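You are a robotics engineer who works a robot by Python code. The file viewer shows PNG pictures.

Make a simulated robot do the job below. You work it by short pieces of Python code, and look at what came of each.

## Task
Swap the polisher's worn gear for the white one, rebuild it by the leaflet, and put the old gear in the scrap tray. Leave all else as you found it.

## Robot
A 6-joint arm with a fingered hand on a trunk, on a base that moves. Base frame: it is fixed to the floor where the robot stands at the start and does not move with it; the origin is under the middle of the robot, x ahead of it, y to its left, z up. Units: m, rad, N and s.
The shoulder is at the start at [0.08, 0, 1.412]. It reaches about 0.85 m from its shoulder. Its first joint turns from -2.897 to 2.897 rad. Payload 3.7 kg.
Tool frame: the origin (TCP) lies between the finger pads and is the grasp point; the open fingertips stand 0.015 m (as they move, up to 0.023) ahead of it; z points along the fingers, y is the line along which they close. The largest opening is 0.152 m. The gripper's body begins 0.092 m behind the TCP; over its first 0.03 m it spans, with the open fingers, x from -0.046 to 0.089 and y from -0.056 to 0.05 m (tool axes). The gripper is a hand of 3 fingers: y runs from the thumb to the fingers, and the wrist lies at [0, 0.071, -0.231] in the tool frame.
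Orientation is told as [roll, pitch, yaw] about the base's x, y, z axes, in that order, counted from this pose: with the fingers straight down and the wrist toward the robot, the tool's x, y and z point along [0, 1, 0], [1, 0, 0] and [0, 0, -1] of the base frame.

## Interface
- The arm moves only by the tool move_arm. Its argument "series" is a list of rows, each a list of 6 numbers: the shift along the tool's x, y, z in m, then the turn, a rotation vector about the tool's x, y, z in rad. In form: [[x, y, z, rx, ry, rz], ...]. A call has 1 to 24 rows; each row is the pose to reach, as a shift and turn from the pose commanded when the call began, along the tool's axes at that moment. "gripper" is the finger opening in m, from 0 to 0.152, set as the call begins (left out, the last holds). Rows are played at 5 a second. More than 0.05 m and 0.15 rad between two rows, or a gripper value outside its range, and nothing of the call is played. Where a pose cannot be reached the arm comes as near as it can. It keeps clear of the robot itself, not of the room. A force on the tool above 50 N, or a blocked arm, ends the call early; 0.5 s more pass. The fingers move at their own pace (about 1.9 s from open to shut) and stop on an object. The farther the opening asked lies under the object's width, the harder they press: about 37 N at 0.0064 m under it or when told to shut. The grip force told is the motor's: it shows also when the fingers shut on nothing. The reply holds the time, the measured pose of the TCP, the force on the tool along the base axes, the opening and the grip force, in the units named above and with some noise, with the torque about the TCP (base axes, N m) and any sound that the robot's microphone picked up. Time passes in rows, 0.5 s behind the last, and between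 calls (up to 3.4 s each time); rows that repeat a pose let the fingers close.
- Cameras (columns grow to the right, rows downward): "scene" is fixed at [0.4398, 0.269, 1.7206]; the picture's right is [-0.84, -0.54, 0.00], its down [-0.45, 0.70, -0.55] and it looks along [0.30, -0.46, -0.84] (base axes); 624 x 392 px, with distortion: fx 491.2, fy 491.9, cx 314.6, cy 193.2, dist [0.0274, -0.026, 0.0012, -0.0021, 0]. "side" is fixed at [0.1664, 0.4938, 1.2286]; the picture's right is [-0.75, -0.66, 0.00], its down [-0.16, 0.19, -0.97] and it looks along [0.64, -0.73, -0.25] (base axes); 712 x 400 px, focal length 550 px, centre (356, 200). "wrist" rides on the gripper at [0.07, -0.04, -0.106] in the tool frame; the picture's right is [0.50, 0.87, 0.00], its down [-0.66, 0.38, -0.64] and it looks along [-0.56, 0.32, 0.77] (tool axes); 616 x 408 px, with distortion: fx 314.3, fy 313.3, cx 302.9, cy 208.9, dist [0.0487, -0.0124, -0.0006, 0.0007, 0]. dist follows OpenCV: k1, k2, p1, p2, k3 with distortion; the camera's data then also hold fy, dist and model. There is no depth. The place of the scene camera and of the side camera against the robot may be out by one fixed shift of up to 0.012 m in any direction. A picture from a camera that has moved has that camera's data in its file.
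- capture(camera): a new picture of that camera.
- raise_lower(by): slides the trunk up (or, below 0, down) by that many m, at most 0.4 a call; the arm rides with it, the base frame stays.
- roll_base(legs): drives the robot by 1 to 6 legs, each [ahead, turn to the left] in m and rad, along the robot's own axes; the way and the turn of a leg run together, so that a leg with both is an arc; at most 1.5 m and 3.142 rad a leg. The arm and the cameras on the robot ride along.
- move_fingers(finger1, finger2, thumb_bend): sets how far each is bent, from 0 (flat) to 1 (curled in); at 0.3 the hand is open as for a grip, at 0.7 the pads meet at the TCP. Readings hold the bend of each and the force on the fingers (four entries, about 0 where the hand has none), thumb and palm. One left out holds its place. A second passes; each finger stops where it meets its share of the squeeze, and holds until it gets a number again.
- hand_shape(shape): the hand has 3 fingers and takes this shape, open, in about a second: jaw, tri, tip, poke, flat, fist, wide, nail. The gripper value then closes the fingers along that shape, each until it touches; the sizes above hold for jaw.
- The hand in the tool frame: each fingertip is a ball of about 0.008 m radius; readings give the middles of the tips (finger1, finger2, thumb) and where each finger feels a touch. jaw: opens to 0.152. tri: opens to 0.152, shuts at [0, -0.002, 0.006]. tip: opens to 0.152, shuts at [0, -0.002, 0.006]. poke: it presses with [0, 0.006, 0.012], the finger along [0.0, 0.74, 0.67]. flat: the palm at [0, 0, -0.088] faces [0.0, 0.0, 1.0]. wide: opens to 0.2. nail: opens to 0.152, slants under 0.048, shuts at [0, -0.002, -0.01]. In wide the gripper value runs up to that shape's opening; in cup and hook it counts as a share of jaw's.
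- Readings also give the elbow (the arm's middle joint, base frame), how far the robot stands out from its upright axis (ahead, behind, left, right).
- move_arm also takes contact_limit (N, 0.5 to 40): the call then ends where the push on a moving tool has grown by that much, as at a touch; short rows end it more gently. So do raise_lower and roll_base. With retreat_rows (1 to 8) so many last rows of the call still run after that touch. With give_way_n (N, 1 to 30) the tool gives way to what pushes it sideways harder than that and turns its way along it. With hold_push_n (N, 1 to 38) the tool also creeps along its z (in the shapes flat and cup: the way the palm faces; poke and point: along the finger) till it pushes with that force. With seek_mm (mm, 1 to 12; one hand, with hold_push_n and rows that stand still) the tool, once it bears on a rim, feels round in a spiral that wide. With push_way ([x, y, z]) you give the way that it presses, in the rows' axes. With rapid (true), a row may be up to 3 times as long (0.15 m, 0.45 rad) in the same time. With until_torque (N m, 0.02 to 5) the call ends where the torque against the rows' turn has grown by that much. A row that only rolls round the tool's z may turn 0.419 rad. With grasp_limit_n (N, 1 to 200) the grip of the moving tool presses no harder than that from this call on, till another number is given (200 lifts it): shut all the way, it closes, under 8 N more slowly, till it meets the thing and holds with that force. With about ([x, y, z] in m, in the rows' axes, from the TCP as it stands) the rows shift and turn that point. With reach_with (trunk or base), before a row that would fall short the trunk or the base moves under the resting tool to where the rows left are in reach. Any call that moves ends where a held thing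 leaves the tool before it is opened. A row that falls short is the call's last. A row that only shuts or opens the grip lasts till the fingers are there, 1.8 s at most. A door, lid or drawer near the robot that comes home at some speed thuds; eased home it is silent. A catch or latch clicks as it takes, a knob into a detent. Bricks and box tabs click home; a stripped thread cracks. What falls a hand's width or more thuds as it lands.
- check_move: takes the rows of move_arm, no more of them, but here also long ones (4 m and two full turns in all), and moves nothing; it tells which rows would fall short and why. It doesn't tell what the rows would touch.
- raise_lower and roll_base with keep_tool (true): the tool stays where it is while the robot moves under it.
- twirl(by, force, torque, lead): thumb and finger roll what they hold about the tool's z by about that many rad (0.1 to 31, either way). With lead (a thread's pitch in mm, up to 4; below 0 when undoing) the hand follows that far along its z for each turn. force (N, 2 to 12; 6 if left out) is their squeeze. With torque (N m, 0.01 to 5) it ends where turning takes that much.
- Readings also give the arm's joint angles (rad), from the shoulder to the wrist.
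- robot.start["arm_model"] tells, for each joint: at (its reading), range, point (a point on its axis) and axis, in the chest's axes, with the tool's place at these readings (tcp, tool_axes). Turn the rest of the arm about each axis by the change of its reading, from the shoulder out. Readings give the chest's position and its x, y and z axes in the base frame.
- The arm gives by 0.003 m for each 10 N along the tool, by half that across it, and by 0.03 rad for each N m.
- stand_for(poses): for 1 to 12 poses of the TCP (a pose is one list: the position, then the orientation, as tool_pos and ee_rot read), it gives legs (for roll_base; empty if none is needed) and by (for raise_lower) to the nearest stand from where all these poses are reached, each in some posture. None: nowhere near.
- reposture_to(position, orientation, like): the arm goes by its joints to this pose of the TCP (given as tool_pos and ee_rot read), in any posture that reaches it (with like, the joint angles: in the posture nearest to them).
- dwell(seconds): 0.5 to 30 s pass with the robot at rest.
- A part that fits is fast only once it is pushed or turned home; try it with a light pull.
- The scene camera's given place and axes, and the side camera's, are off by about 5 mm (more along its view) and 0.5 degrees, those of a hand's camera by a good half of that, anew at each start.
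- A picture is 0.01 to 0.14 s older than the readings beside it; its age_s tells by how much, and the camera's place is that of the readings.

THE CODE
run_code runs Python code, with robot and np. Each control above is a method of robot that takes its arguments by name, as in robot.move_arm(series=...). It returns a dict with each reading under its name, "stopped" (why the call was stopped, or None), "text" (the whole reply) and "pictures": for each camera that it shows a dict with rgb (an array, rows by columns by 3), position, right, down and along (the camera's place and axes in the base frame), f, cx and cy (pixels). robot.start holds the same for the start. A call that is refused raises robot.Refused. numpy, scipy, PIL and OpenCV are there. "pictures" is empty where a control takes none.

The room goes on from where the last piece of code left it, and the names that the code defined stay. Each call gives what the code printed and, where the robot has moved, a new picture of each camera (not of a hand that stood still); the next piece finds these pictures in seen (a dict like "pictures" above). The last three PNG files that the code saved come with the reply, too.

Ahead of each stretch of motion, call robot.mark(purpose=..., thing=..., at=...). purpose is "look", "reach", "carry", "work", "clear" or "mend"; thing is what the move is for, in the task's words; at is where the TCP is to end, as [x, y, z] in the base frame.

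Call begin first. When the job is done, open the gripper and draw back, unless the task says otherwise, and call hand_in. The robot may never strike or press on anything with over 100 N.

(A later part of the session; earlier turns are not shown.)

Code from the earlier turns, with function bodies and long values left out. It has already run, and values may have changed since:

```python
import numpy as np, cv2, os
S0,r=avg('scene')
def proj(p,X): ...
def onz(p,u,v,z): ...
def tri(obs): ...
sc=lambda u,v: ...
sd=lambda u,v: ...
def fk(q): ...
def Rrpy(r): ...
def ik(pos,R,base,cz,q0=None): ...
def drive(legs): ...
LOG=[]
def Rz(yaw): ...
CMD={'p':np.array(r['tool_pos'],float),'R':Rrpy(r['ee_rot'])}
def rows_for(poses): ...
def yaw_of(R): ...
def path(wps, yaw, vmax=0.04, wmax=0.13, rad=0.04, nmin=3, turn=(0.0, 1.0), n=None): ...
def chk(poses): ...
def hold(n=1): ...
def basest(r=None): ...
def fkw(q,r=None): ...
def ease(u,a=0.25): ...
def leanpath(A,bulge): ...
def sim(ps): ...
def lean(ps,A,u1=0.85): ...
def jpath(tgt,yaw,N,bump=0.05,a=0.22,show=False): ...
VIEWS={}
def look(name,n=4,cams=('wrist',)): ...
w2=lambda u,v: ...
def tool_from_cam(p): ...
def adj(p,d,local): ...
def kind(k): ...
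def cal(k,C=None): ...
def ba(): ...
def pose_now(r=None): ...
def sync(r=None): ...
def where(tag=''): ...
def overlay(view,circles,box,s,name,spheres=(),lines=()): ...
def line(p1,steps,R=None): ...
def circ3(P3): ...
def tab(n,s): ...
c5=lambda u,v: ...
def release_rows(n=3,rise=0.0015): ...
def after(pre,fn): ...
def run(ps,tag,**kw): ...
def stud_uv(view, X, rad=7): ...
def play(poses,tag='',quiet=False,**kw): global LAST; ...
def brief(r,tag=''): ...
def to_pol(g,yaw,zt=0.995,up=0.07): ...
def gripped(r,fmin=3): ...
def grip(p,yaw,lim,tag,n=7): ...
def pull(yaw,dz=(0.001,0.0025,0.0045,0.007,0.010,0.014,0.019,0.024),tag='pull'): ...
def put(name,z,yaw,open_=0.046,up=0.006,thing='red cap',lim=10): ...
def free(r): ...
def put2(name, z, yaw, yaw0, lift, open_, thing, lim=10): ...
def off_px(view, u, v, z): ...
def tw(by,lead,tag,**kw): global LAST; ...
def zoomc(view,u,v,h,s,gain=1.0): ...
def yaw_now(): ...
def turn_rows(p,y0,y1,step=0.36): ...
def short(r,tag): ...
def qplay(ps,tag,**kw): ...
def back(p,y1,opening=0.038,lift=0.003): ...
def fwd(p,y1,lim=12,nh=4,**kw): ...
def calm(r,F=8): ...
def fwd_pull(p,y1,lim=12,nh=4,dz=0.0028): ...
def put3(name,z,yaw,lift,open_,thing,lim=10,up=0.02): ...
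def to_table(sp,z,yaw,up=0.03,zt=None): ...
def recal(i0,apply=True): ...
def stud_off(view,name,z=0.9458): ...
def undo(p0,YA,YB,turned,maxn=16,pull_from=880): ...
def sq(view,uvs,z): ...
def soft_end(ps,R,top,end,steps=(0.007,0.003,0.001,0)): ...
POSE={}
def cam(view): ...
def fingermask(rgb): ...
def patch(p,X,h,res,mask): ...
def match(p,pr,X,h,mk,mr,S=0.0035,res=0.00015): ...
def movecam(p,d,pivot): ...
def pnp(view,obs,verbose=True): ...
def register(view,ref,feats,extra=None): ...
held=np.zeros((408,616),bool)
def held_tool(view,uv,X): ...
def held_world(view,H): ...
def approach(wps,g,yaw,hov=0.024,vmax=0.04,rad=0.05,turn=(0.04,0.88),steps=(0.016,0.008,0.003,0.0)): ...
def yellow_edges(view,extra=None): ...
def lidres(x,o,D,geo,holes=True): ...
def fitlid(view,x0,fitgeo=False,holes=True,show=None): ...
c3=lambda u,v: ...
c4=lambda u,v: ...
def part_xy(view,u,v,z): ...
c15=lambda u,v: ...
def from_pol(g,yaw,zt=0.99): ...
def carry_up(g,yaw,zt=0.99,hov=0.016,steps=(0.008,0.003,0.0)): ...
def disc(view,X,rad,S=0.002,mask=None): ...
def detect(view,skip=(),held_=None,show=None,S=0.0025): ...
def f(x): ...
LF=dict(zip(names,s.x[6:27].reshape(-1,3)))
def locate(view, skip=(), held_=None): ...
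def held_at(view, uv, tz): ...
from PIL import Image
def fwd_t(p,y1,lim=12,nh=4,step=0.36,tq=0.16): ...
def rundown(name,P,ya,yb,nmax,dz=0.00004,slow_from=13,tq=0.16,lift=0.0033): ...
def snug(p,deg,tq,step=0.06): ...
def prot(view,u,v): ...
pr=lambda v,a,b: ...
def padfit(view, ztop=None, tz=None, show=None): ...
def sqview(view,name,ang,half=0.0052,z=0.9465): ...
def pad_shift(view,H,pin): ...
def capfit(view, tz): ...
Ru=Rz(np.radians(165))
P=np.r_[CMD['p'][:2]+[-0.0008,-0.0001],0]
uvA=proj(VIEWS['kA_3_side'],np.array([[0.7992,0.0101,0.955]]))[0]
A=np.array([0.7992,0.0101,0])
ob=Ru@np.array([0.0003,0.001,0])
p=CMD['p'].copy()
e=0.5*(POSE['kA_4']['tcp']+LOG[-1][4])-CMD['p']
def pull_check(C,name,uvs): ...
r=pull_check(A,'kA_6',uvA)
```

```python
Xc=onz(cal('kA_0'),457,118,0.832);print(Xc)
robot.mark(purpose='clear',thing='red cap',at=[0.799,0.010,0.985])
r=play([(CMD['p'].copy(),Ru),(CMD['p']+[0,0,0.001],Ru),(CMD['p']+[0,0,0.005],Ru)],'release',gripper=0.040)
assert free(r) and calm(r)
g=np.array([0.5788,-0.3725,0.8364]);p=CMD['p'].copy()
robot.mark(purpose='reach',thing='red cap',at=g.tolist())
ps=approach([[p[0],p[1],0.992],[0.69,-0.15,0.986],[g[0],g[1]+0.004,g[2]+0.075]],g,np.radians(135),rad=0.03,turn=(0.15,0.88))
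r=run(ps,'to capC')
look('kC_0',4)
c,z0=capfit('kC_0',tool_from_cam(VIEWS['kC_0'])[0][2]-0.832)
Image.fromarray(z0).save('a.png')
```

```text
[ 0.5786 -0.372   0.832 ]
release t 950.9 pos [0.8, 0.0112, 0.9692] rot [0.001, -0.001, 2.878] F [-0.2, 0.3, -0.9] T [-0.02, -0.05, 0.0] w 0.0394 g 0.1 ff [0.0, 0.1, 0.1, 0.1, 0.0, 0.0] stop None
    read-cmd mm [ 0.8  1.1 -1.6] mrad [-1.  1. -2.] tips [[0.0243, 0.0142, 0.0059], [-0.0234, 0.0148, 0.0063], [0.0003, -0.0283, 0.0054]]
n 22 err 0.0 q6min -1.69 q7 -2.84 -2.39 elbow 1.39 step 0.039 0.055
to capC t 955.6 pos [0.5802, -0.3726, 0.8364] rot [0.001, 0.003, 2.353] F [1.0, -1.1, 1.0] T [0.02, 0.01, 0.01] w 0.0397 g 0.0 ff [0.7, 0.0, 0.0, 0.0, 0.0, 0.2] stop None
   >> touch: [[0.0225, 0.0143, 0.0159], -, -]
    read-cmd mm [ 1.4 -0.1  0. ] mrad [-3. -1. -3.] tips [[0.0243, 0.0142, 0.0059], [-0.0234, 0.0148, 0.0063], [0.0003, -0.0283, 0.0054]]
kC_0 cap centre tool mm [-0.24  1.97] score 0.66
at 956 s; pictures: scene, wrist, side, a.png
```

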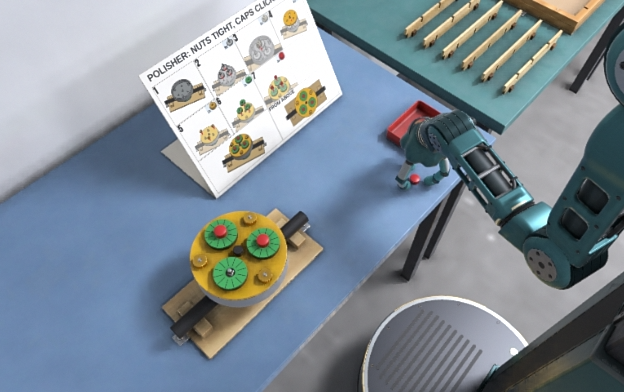

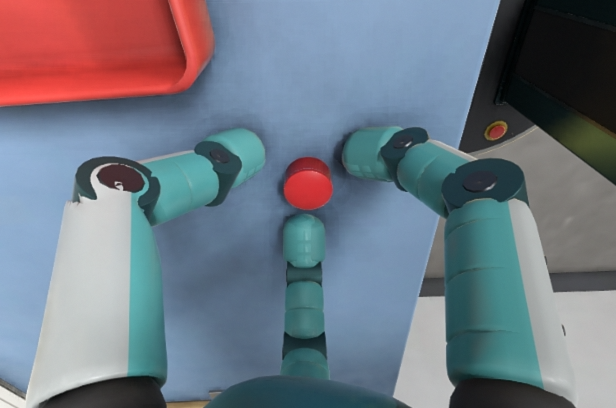

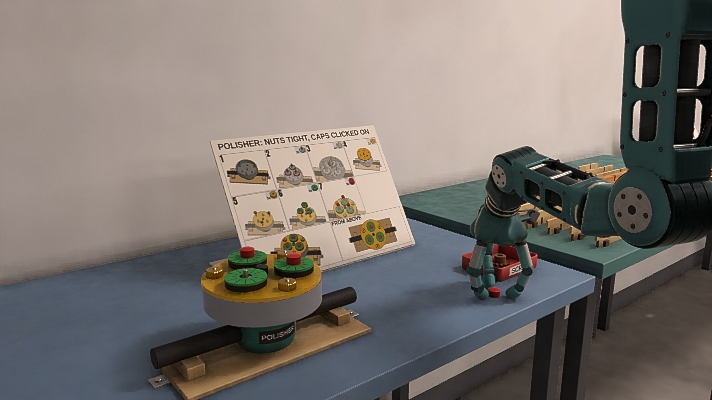

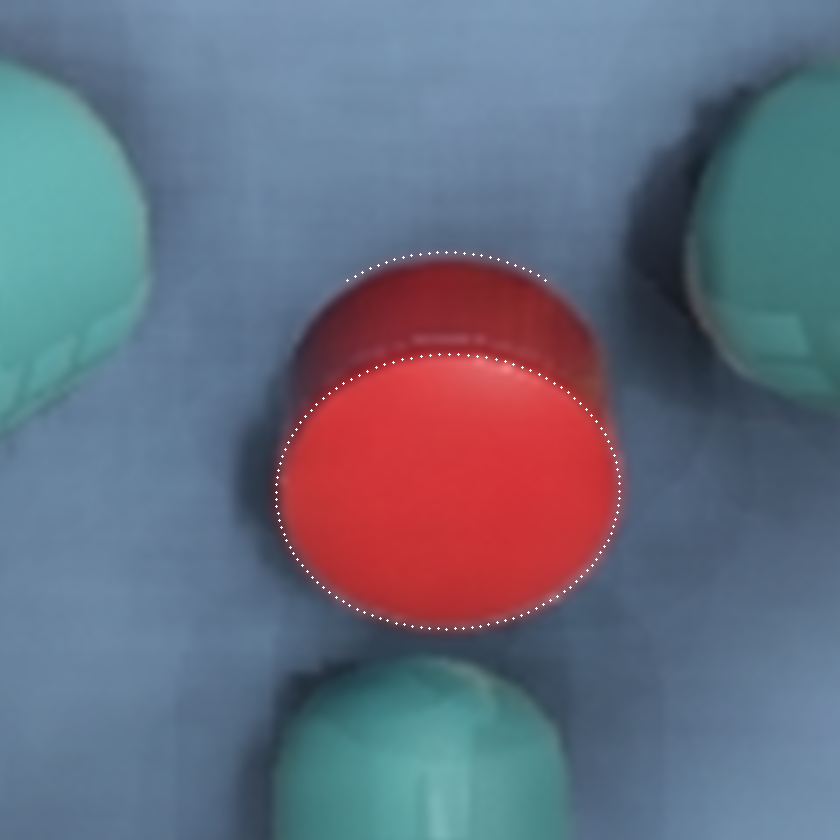

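```python
p=CMD['p']+[-0.0004,0.0004,0.0002]
r=play([(p,CMD['R'])]*4,'grip capC',gripper=0.0,grasp_limit_n=12)
if not gripped(r,4): r=play(hold(2),'wait')
assert gripped(r,4)
look('kC_1',3)
c,z1=capfit('kC_1',0.004);ct=circ3(r['touch'])[0];print(ct)
o=Ru@np.r_[0.5*(c+ct),0]
g=np.r_[np.array(LF['pinC'])[:2]-o[:2]+[-0.0005,-0.0006],0.9785]
robot.mark(purpose='carry',thing='red cap',at=[g[0],g[1],0.964])
ps=carry_up(g,np.radians(165),zt=0.995,hov=0.007,steps=(0.003,0.0))
print(np.array([q[0] for q in ps])[-12:])
r=run(ps,'carry capC')
look('kC_2',5,cams=('wrist','side'))
c,z2=capfit('kC_2',0.004)
locate('kC_2',skip=('stud3','stud2','stud1','pinB','pinA','pinC'),held_=held)
Image.fromarray(np.hstack([z1,z2])).save('a.png')
X=POSE['kC_2']['tcp']+CMD['R']@np.r_[c,0];d=np.array(LF['pinC'])[:2]-X[:2];print(X,d,circ3(r['touch']),circ3(r['fingertips']))
```

```text
grip capC t 957.5 pos [0.5793, -0.3714, 0.8359] rot [0.001, 0.003, 2.355] F [0.5, -1.3, -0.1] T [-0.01, 0.01, 0.01] w 0.0178 g 12.5 ff [10.5, 10.8, 0.0, 0.0, 9.4, 0.0] stop None
   >> mean force: [-0.1, -0.07, 0.14]
   >> touch: [[0.0082, 0.0053, 0.006], [-0.0106, 0.0071, 0.0058], [0.0, -0.0098, 0.006]]
    read-cmd mm [ 0.9  0.7 -0.7] mrad [-3. -1. -1.] tips [[0.0124, 0.008, 0.0055], [-0.0156, 0.0088, 0.0058], [-0.0003, -0.0145, 0.0049]]
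kC_1 cap centre tool mm [-1.61  0.68] score 0.56
[-0.0017  0.0009]
[[ 0.6578 -0.1691  0.9768]
 [ 0.6715 -0.1336  0.9866]
 [ 0.6849 -0.0969  0.9914]
 [ 0.6979 -0.0598  0.9924]
 [ 0.7108 -0.023   0.9932]
 [ 0.7218  0.0084  0.9939]
 [ 0.7303  0.0328  0.9943]
 [ 0.7365  0.0502  0.9935]
 [ 0.7394  0.0587  0.9892]
 [ 0.7394  0.0587  0.9855]
 [ 0.7394  0.0587  0.9815]
 [ 0.7394  0.0587  0.9785]]
n 22 err 0.0 q6min -1.75 q7 -2.89 -2.28 elbow 1.5 step 0.039 0.042
carry capC t 962.4 pos [0.7399, 0.0588, 0.9774] rot [0.004, 0.002, 2.877] F [-0.5, 0.1, 0.0] T [-0.02, -0.01, 0.0] w 0.0183 g 11.9 ff [10.2, 11.9, 0.0, 0.0, 9.9, 0.0] stop None
   >> touch: [[0.0077, 0.0041, 0.0055], [-0.0109, 0.0062, 0.0053], [0.0003, -0.0114, 0.0064]]
    read-cmd mm [ 0.5  0.1 -1.1] mrad [-4. -1. -3.] tips [[0.013, 0.0067, 0.006], [-0.0151, 0.0089, 0.0049], [-0.0003, -0.0145, 0.0049]]
kC_2 cap centre tool mm [-0.49  0.07] score 0.40
kC_2 ['knob'] 265 tcp [0.7395 0.0591 0.9771] d [-0.4  0.3  1.1 -3.5  0.3 -0.1] sig [0.25 0.35 0.2 ] res px 0.5
[0.7396 0.0596 0.9771] [0.     0.0015] (array([-0.0023, -0.0007]), np.float64(0.011037007194698988)) (array([-0.0016,  0.0011]), np.float64(0.01562511361149621))
at 962 s; pictures: scene, wrist, side, a.png
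```

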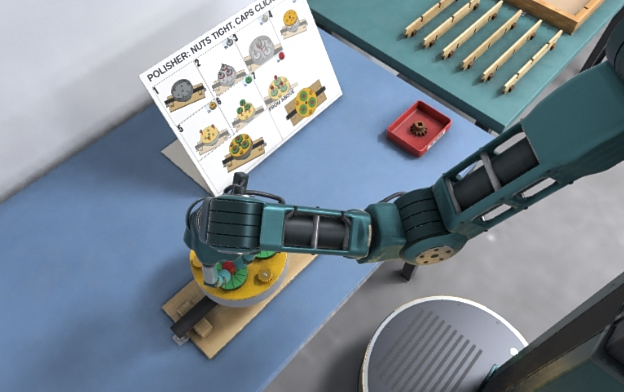

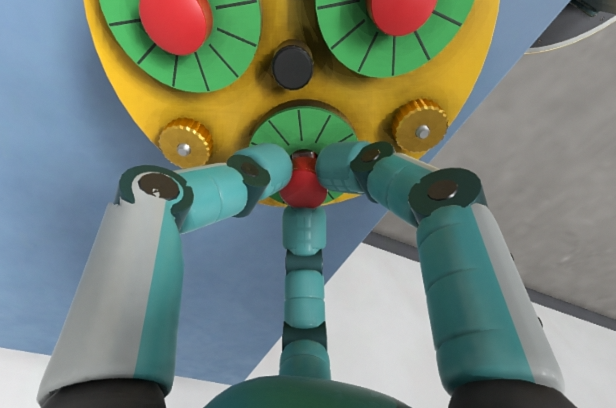

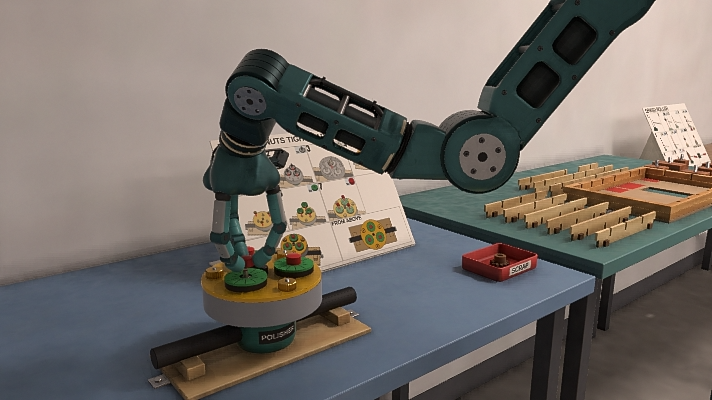

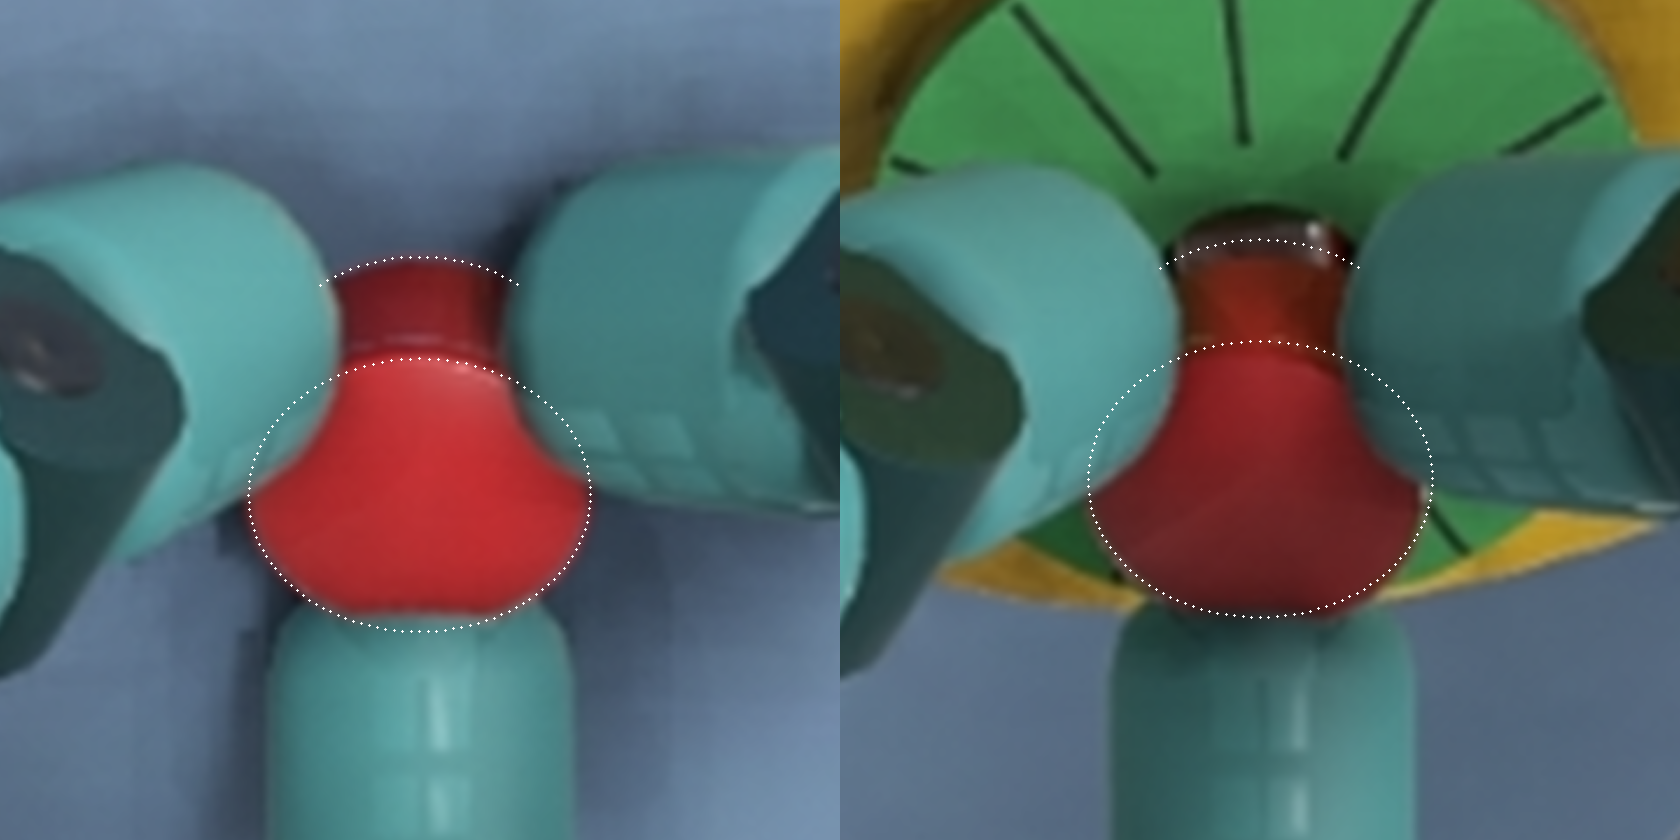

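```python
P=np.r_[CMD['p'][:2]+[-0.0001,0.0003],0]
robot.mark(purpose='work',thing='red cap',at=[P[0],P[1],0.963])
zs=[0.9765,0.9745,0.9725,0.9705,0.9685,0.9668,0.9655]
r=play([(P+[0,0,z],Ru) for z in zs],'lower cap',contact_limit=7)
look('kC_3',4,cams=('wrist','side'))
uvC=proj(VIEWS['kC_3_side'],np.array([[0.7396,0.0611,0.955]]))[0]
Image.fromarray(np.hstack([zoomc('kC_3',304,180,60,7),zoomc('kC_3_side',uvC[0],uvC[1],28,15,1.5)])).save('a.png')
```

```text
lower cap t 964.3 pos [0.7402, 0.0605, 0.9653] rot [0.002, 0.002, 2.877] F [-0.9, 1.7, 1.6] T [0.05, -0.02, 0.03] w 0.0179 g 11.9 ff [10.2, 12.3, 0.0, 0.0, 9.4, 0.0] stop None
   >> touch: [[0.0079, 0.0047, 0.0053], [-0.0109, 0.0075, 0.0046], [0.0, -0.01, 0.0054]]
    read-cmd mm [ 0.9  1.5 -0.2] mrad [-2. -1. -3.] tips [[0.013, 0.0067, 0.006], [-0.0151, 0.0089, 0.0049], [-0.0003, -0.0145, 0.0049]]
at 964 s; pictures: scene, wrist, side, a.png
```

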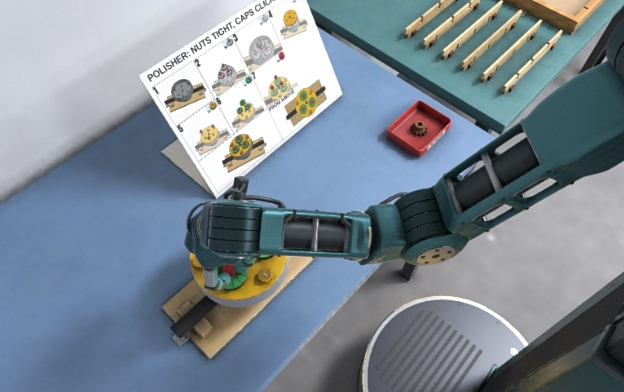

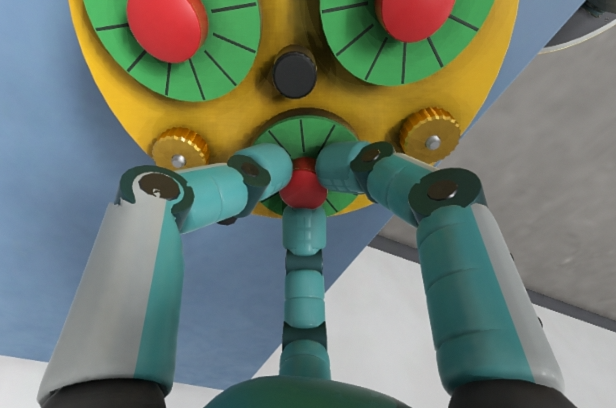

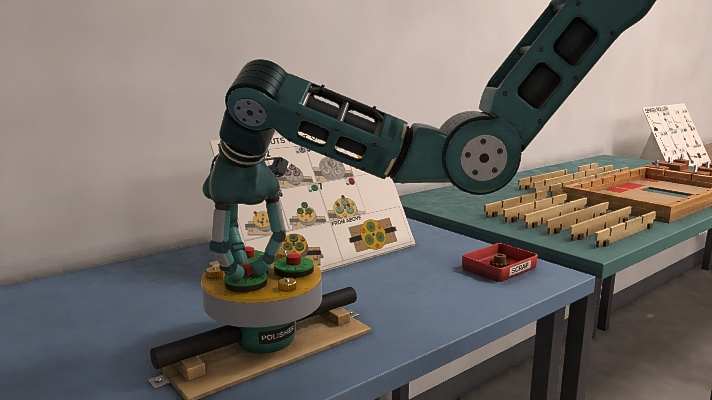

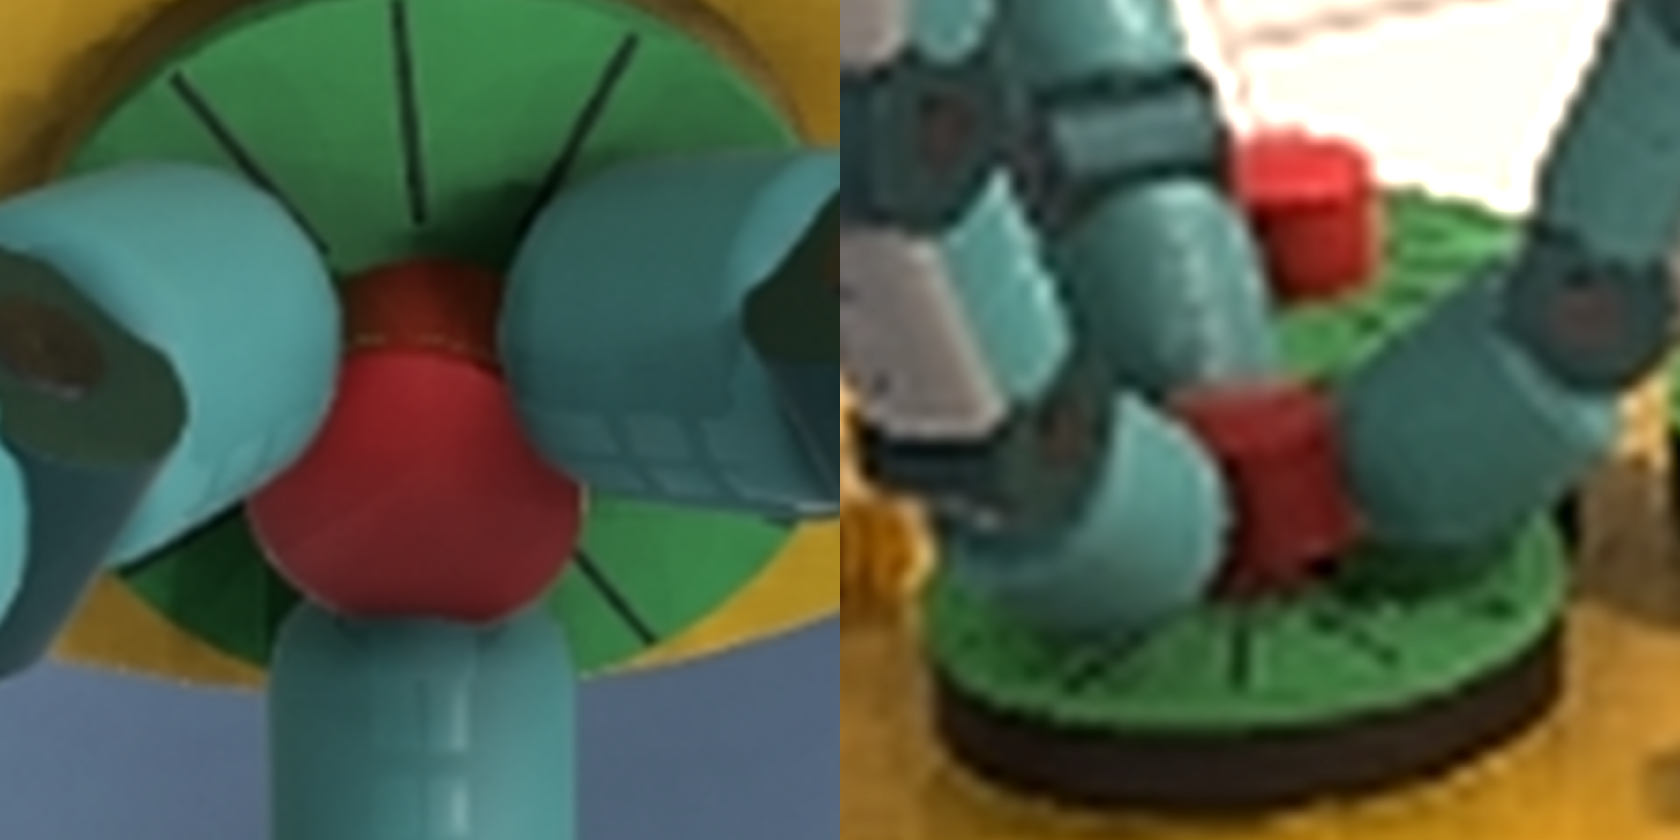

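```python
C=np.array([0.7396,0.0611,0]);p=CMD['p'].copy()
CMD['p']=CMD['p']+[0.0006,0.0006,-0.0005];p=CMD['p'].copy()
r=play([(p+[0,0,-0.0005],Ru),(p+[0,0,0.001],Ru),(C-ob+[0,0,0.971],Ru),(C-ob+[0,0,0.978],Ru),(C-ob+[0,0,0.9818],Ru)],'let go',gripper=0.040)
look('kC_4',3,cams=('wrist','side'))
locate('kC_4',skip=('stud3','stud2','stud1','pinB','pinA','pinC'),held_=None)
e=0.5*(POSE['kC_4']['tcp']+LOG[-1][4])-CMD['p'];print('err',e);CMD['p']=CMD['p']+0.8*e
assert free(r)
r=play([(C-ob+[0,0,z],Ru) for z in (0.9815,0.9815,0.9815,0.9795)],'close',gripper=0.0,grasp_limit_n=10)
if calm(r,4):
    r=play([(CMD['p'].copy(),Ru)]*7,'press top',hold_push_n=22)
look('kC_5',4,cams=('wrist','side'))
Image.fromarray(np.hstack([zoomc('kC_4_side',uvC[0],uvC[1],28,15,1.5),zoomc('kC_5_side',uvC[0],uvC[1],28,15,1.5)])).save('a.png')
```

```text
let go t 966.6 pos [0.7395, 0.061, 0.9807] rot [0.004, 0.001, 2.877] F [0.5, 0.1, 0.8] T [-0.05, 0.01, 0.0] w 0.0408 g 0.0 ff [0.0, 0.0, 0.0, 0.0, 0.1, 0.0] stop None
    read-cmd mm [-1.1 -0.1 -1.1] mrad [-4.  0. -3.] tips [[0.0247, 0.0136, 0.0067], [-0.0254, 0.0141, 0.0062], [-0.0004, -0.0286, 0.006]]
kC_4 ['knob'] 329 tcp [0.7408 0.0614 0.9807] d [ 0.6 -0.1  0.7 -3.2  0.8  0.3] sig [0.28 0.28 0.19] res px 0.4
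err [-0.0005  0.0001 -0.0011]
close t 969.1 pos [0.7416, 0.0606, 0.9799] rot [0.004, 0.002, 2.877] F [0.6, 0.1, -0.5] T [0.02, -0.04, -0.01] w 0.0 g 9.9 ff [0.0, 0.0, 0.0, 0.0, 0.0, 0.0] stop None
    read-cmd mm [ 1.  -0.5  0.4] mrad [-4. -1. -3.] tips [[0.006, 0.0035, 0.0076], [-0.0067, 0.0034, 0.0063], [-0.0004, -0.0077, 0.006]]
press top t 970.7 pos [0.742, 0.0601, 0.9768] rot [-0.003, 0.008, 2.879] F [-4.5, -3.6, 22.0] T [-0.06, 0.15, 0.02] w 0.0 g 10.1 ff [34.0, 0.0, 0.0, 0.1, 0.1, 0.1] stop None
   >> mean force: [-2.7, -2.02, 16.5]
   >> touch: [[0.0022, 0.0018, 0.0107], -, -]
   >> heard: snap
    read-cmd mm [0. 0. 0.] mrad [ 1. -9. -1.] tips [[0.0049, 0.0032, 0.0057], [-0.0067, 0.0034, 0.0063], [-0.0004, -0.0077, 0.006]]
at 971 s; pictures: scene, wrist, side, a.png
```

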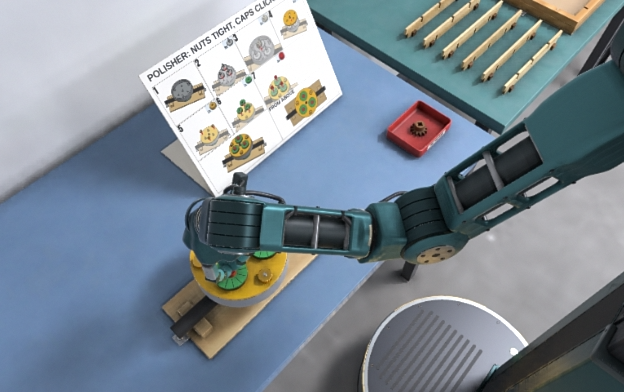

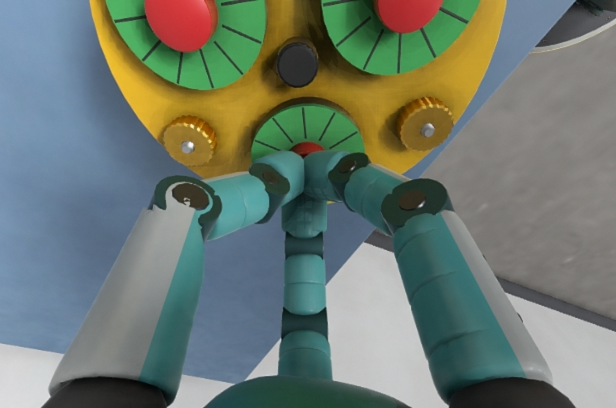

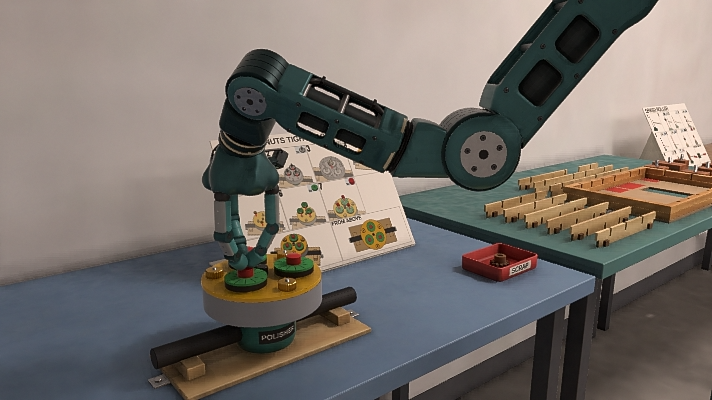

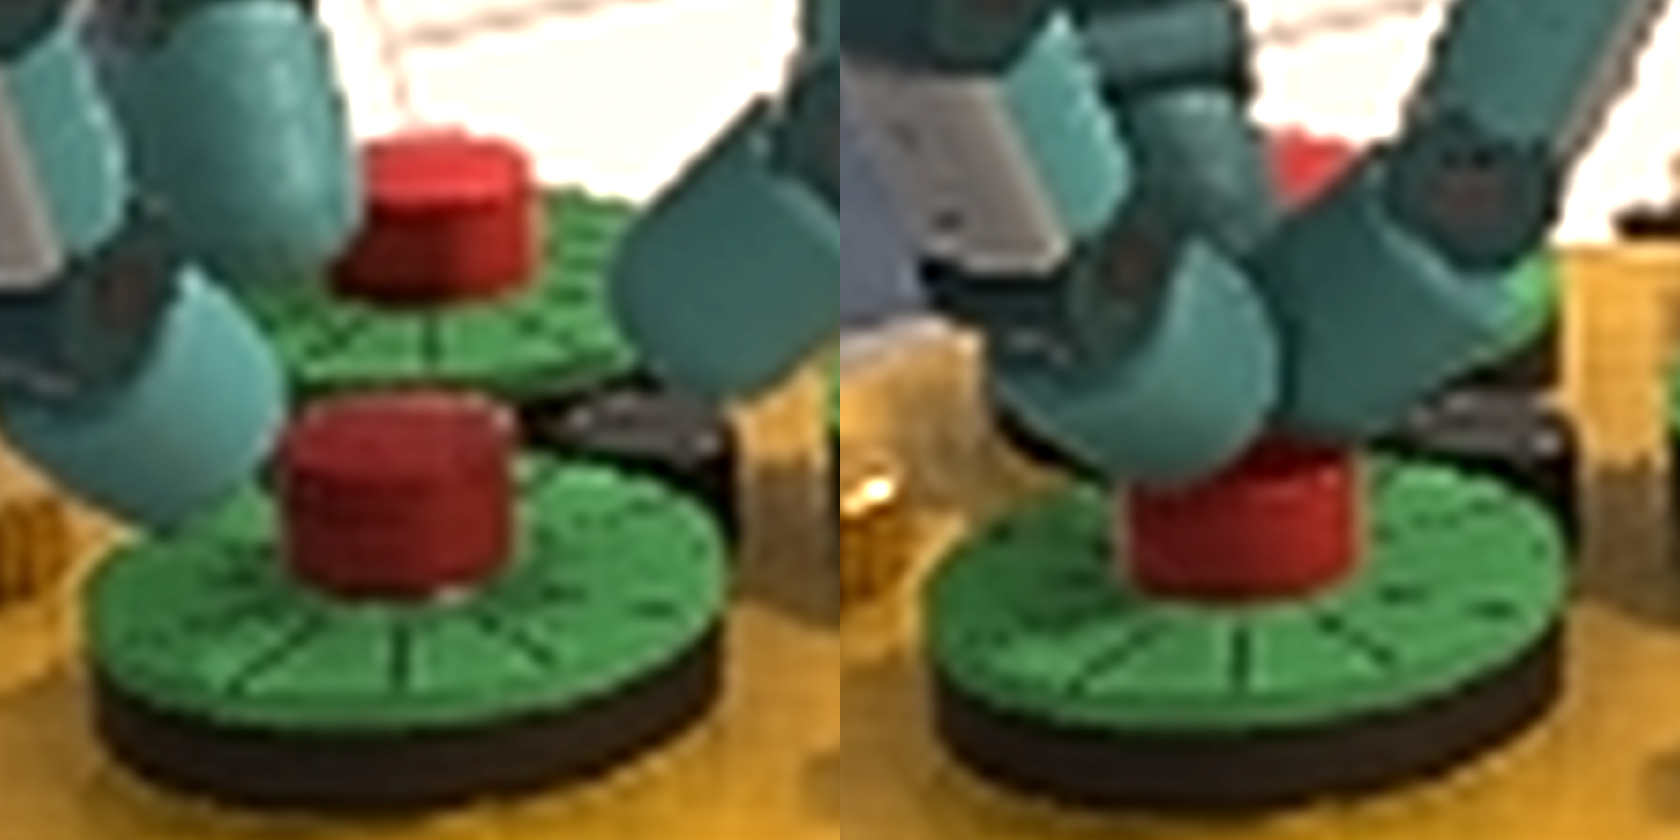

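```python
CMD['p']=np.r_[(C-ob)[:2],0.9768-0.0115];CMD['R']=Ru
r=pull_check(C,'kC_6',uvC)
```

```text
around cap t 972.4 pos [0.7393, 0.0606, 0.9647] rot [0.003, 0.003, 2.876] F [0.6, 0.1, 0.0] T [-0.01, -0.01, -0.02] w 0.0393 g 0.0 ff [0.0, 0.1, 0.0, 0.1, 0.0, 0.0] stop None
    read-cmd mm [-0.3 -0.5 -0.1] mrad [-4. -2. -4.] tips [[0.0238, 0.0138, 0.0059], [-0.0239, 0.0134, 0.0061], [0.0005, -0.0276, 0.0062]]
err [-0.0007 -0.0009 -0.0004]
light pull t 974.2 pos [0.74, 0.0621, 0.9655] rot [0.003, 0.001, 2.876] F [0.0, -0.4, -2.0] T [-0.02, -0.01, 0.02] w 0.0187 g 7.9 ff [5.2, 6.0, 0.1, 0.0, 5.3, 0.0] stop None
   >> touch: [[0.0093, 0.0054, 0.0059], [-0.0099, 0.006, 0.0062], [0.0001, -0.0098, 0.0057]]
    read-cmd mm [ 0.4  1.  -0.3] mrad [-3. -0. -4.] tips [[0.0147, 0.009, 0.0059], [-0.0152, 0.0093, 0.0058], [0.0003, -0.0158, 0.0056]]
at 974 s; pictures: scene, wrist, side, a.png
```

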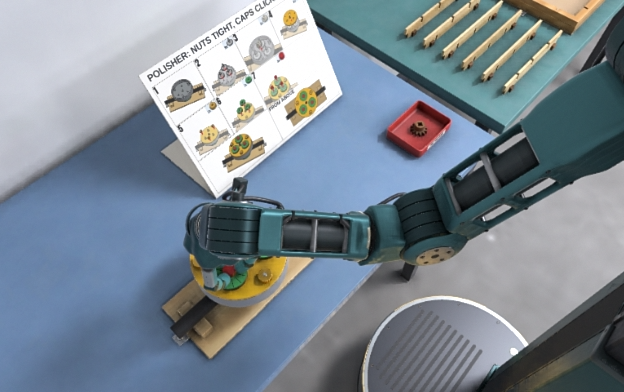

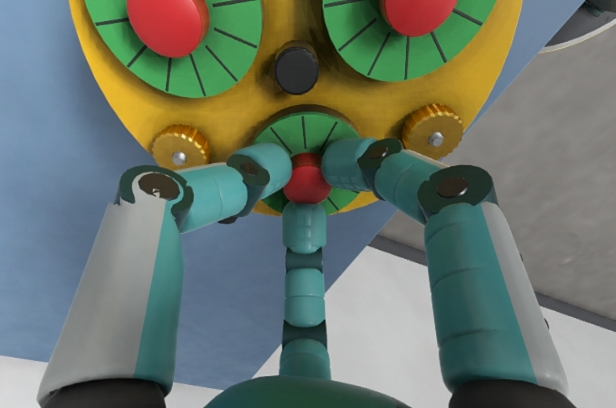

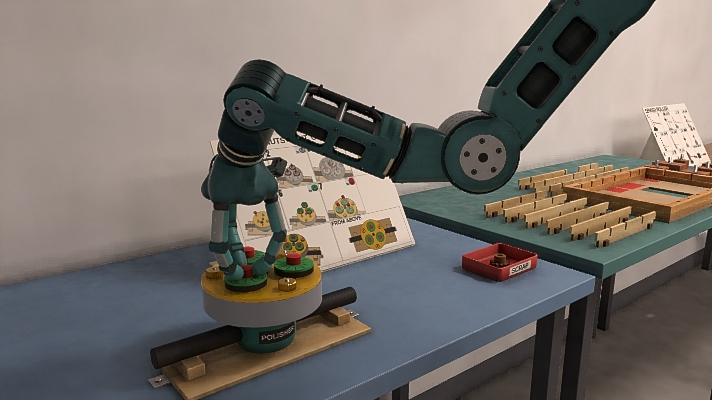

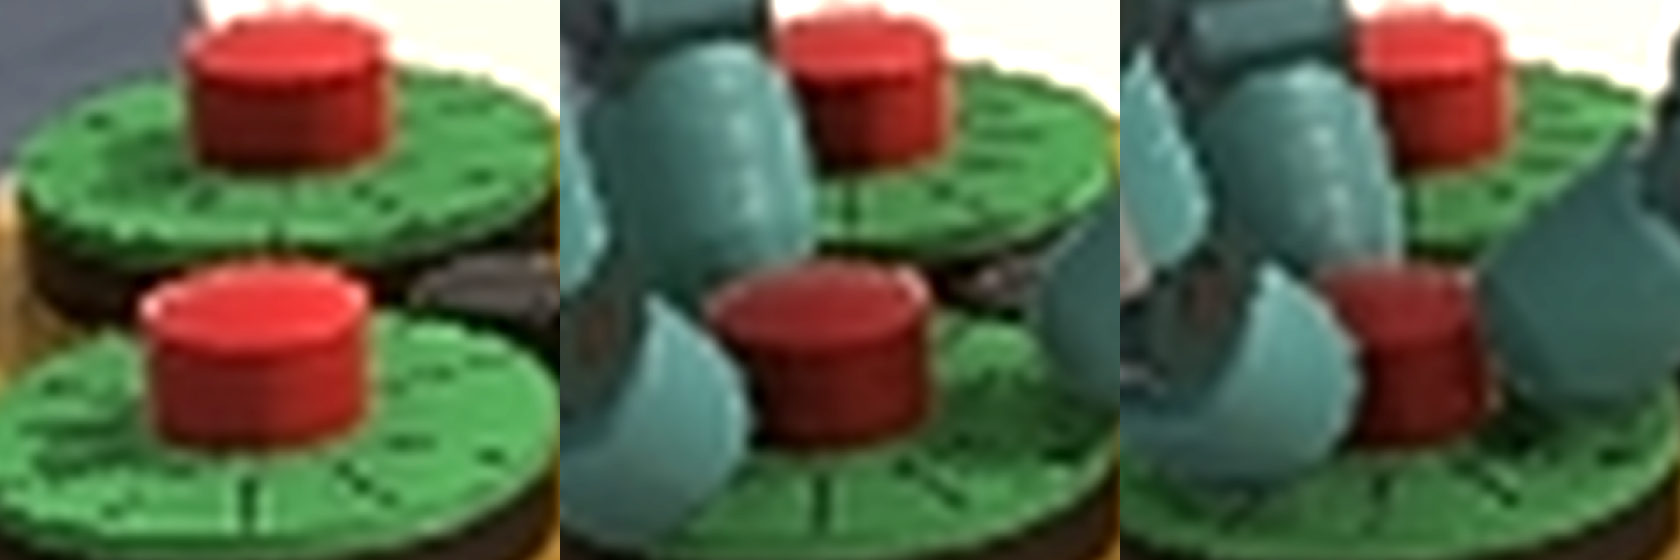

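```python
goal=np.array([0.60,-0.16,1.07])
robot.mark(purpose='clear',thing='polisher',at=goal.tolist())
p=CMD['p'].copy()
r=play([(p,Ru),(p+[0,0,0.001],Ru),(p+[0,0,0.007],Ru),(p+[0,0,0.018],Ru)],'release',gripper=0.042)
assert free(r) and calm(r)
p=CMD['p'].copy()
ps=path([[p[0]-0.005,p[1]-0.008,1.03],goal],np.radians(160),rad=0.04)
Q,es=sim(ps);print(np.round(es,4))
if max(es)<0.001:
    r=play(ps,'draw back',gripper=0.10)
look('end',5,cams=('wrist','side','scene'))
VIEWS['S0_']=S0 if 'rgb' in S0 else S0['scene']
Image.fromarray(np.hstack([zoomc('D0_',262,300,70,6,1.3),zoomc('end_side',262,300,70,6,1.3)])).save('a.png')
Image.fromarray(np.vstack([VIEWS['S0_']['rgb'],VIEWS['end_scene']['rgb']])).resize((1248,1568),Image.LANCZOS).save('b.png')
Image.fromarray(np.vstack([VIEWS['D0_']['rgb'],VIEWS['end_side']['rgb']])).resize((1424,1600),Image.LANCZOS).save('c.png')
```

```text
release t 976.4 pos [0.7414, 0.0613, 0.9841] rot [0.002, 0.003, 2.876] F [0.5, -0.7, 0.0] T [-0.01, 0.02, 0.0] w 0.0411 g 0.0 ff [0.0, 0.1, 0.1, 0.1, 0.0, 0.0] stop None
    read-cmd mm [1.8 0.2 0.3] mrad [-3. -2. -4.] tips [[0.0252, 0.0143, 0.0058], [-0.0258, 0.0154, 0.0058], [-0.0007, -0.0285, 0.0058]]
n 11 err 0.0136 q6min -2.01 q7 -2.77 -2.3 elbow 1.52 step 0.037 0.011
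[0.     0.     0.     0.     0.     0.     0.     0.0039 0.0086 0.0115 0.0136]
at 976 s; pictures: scene, wrist, side, a.png, b.png, c.png
```

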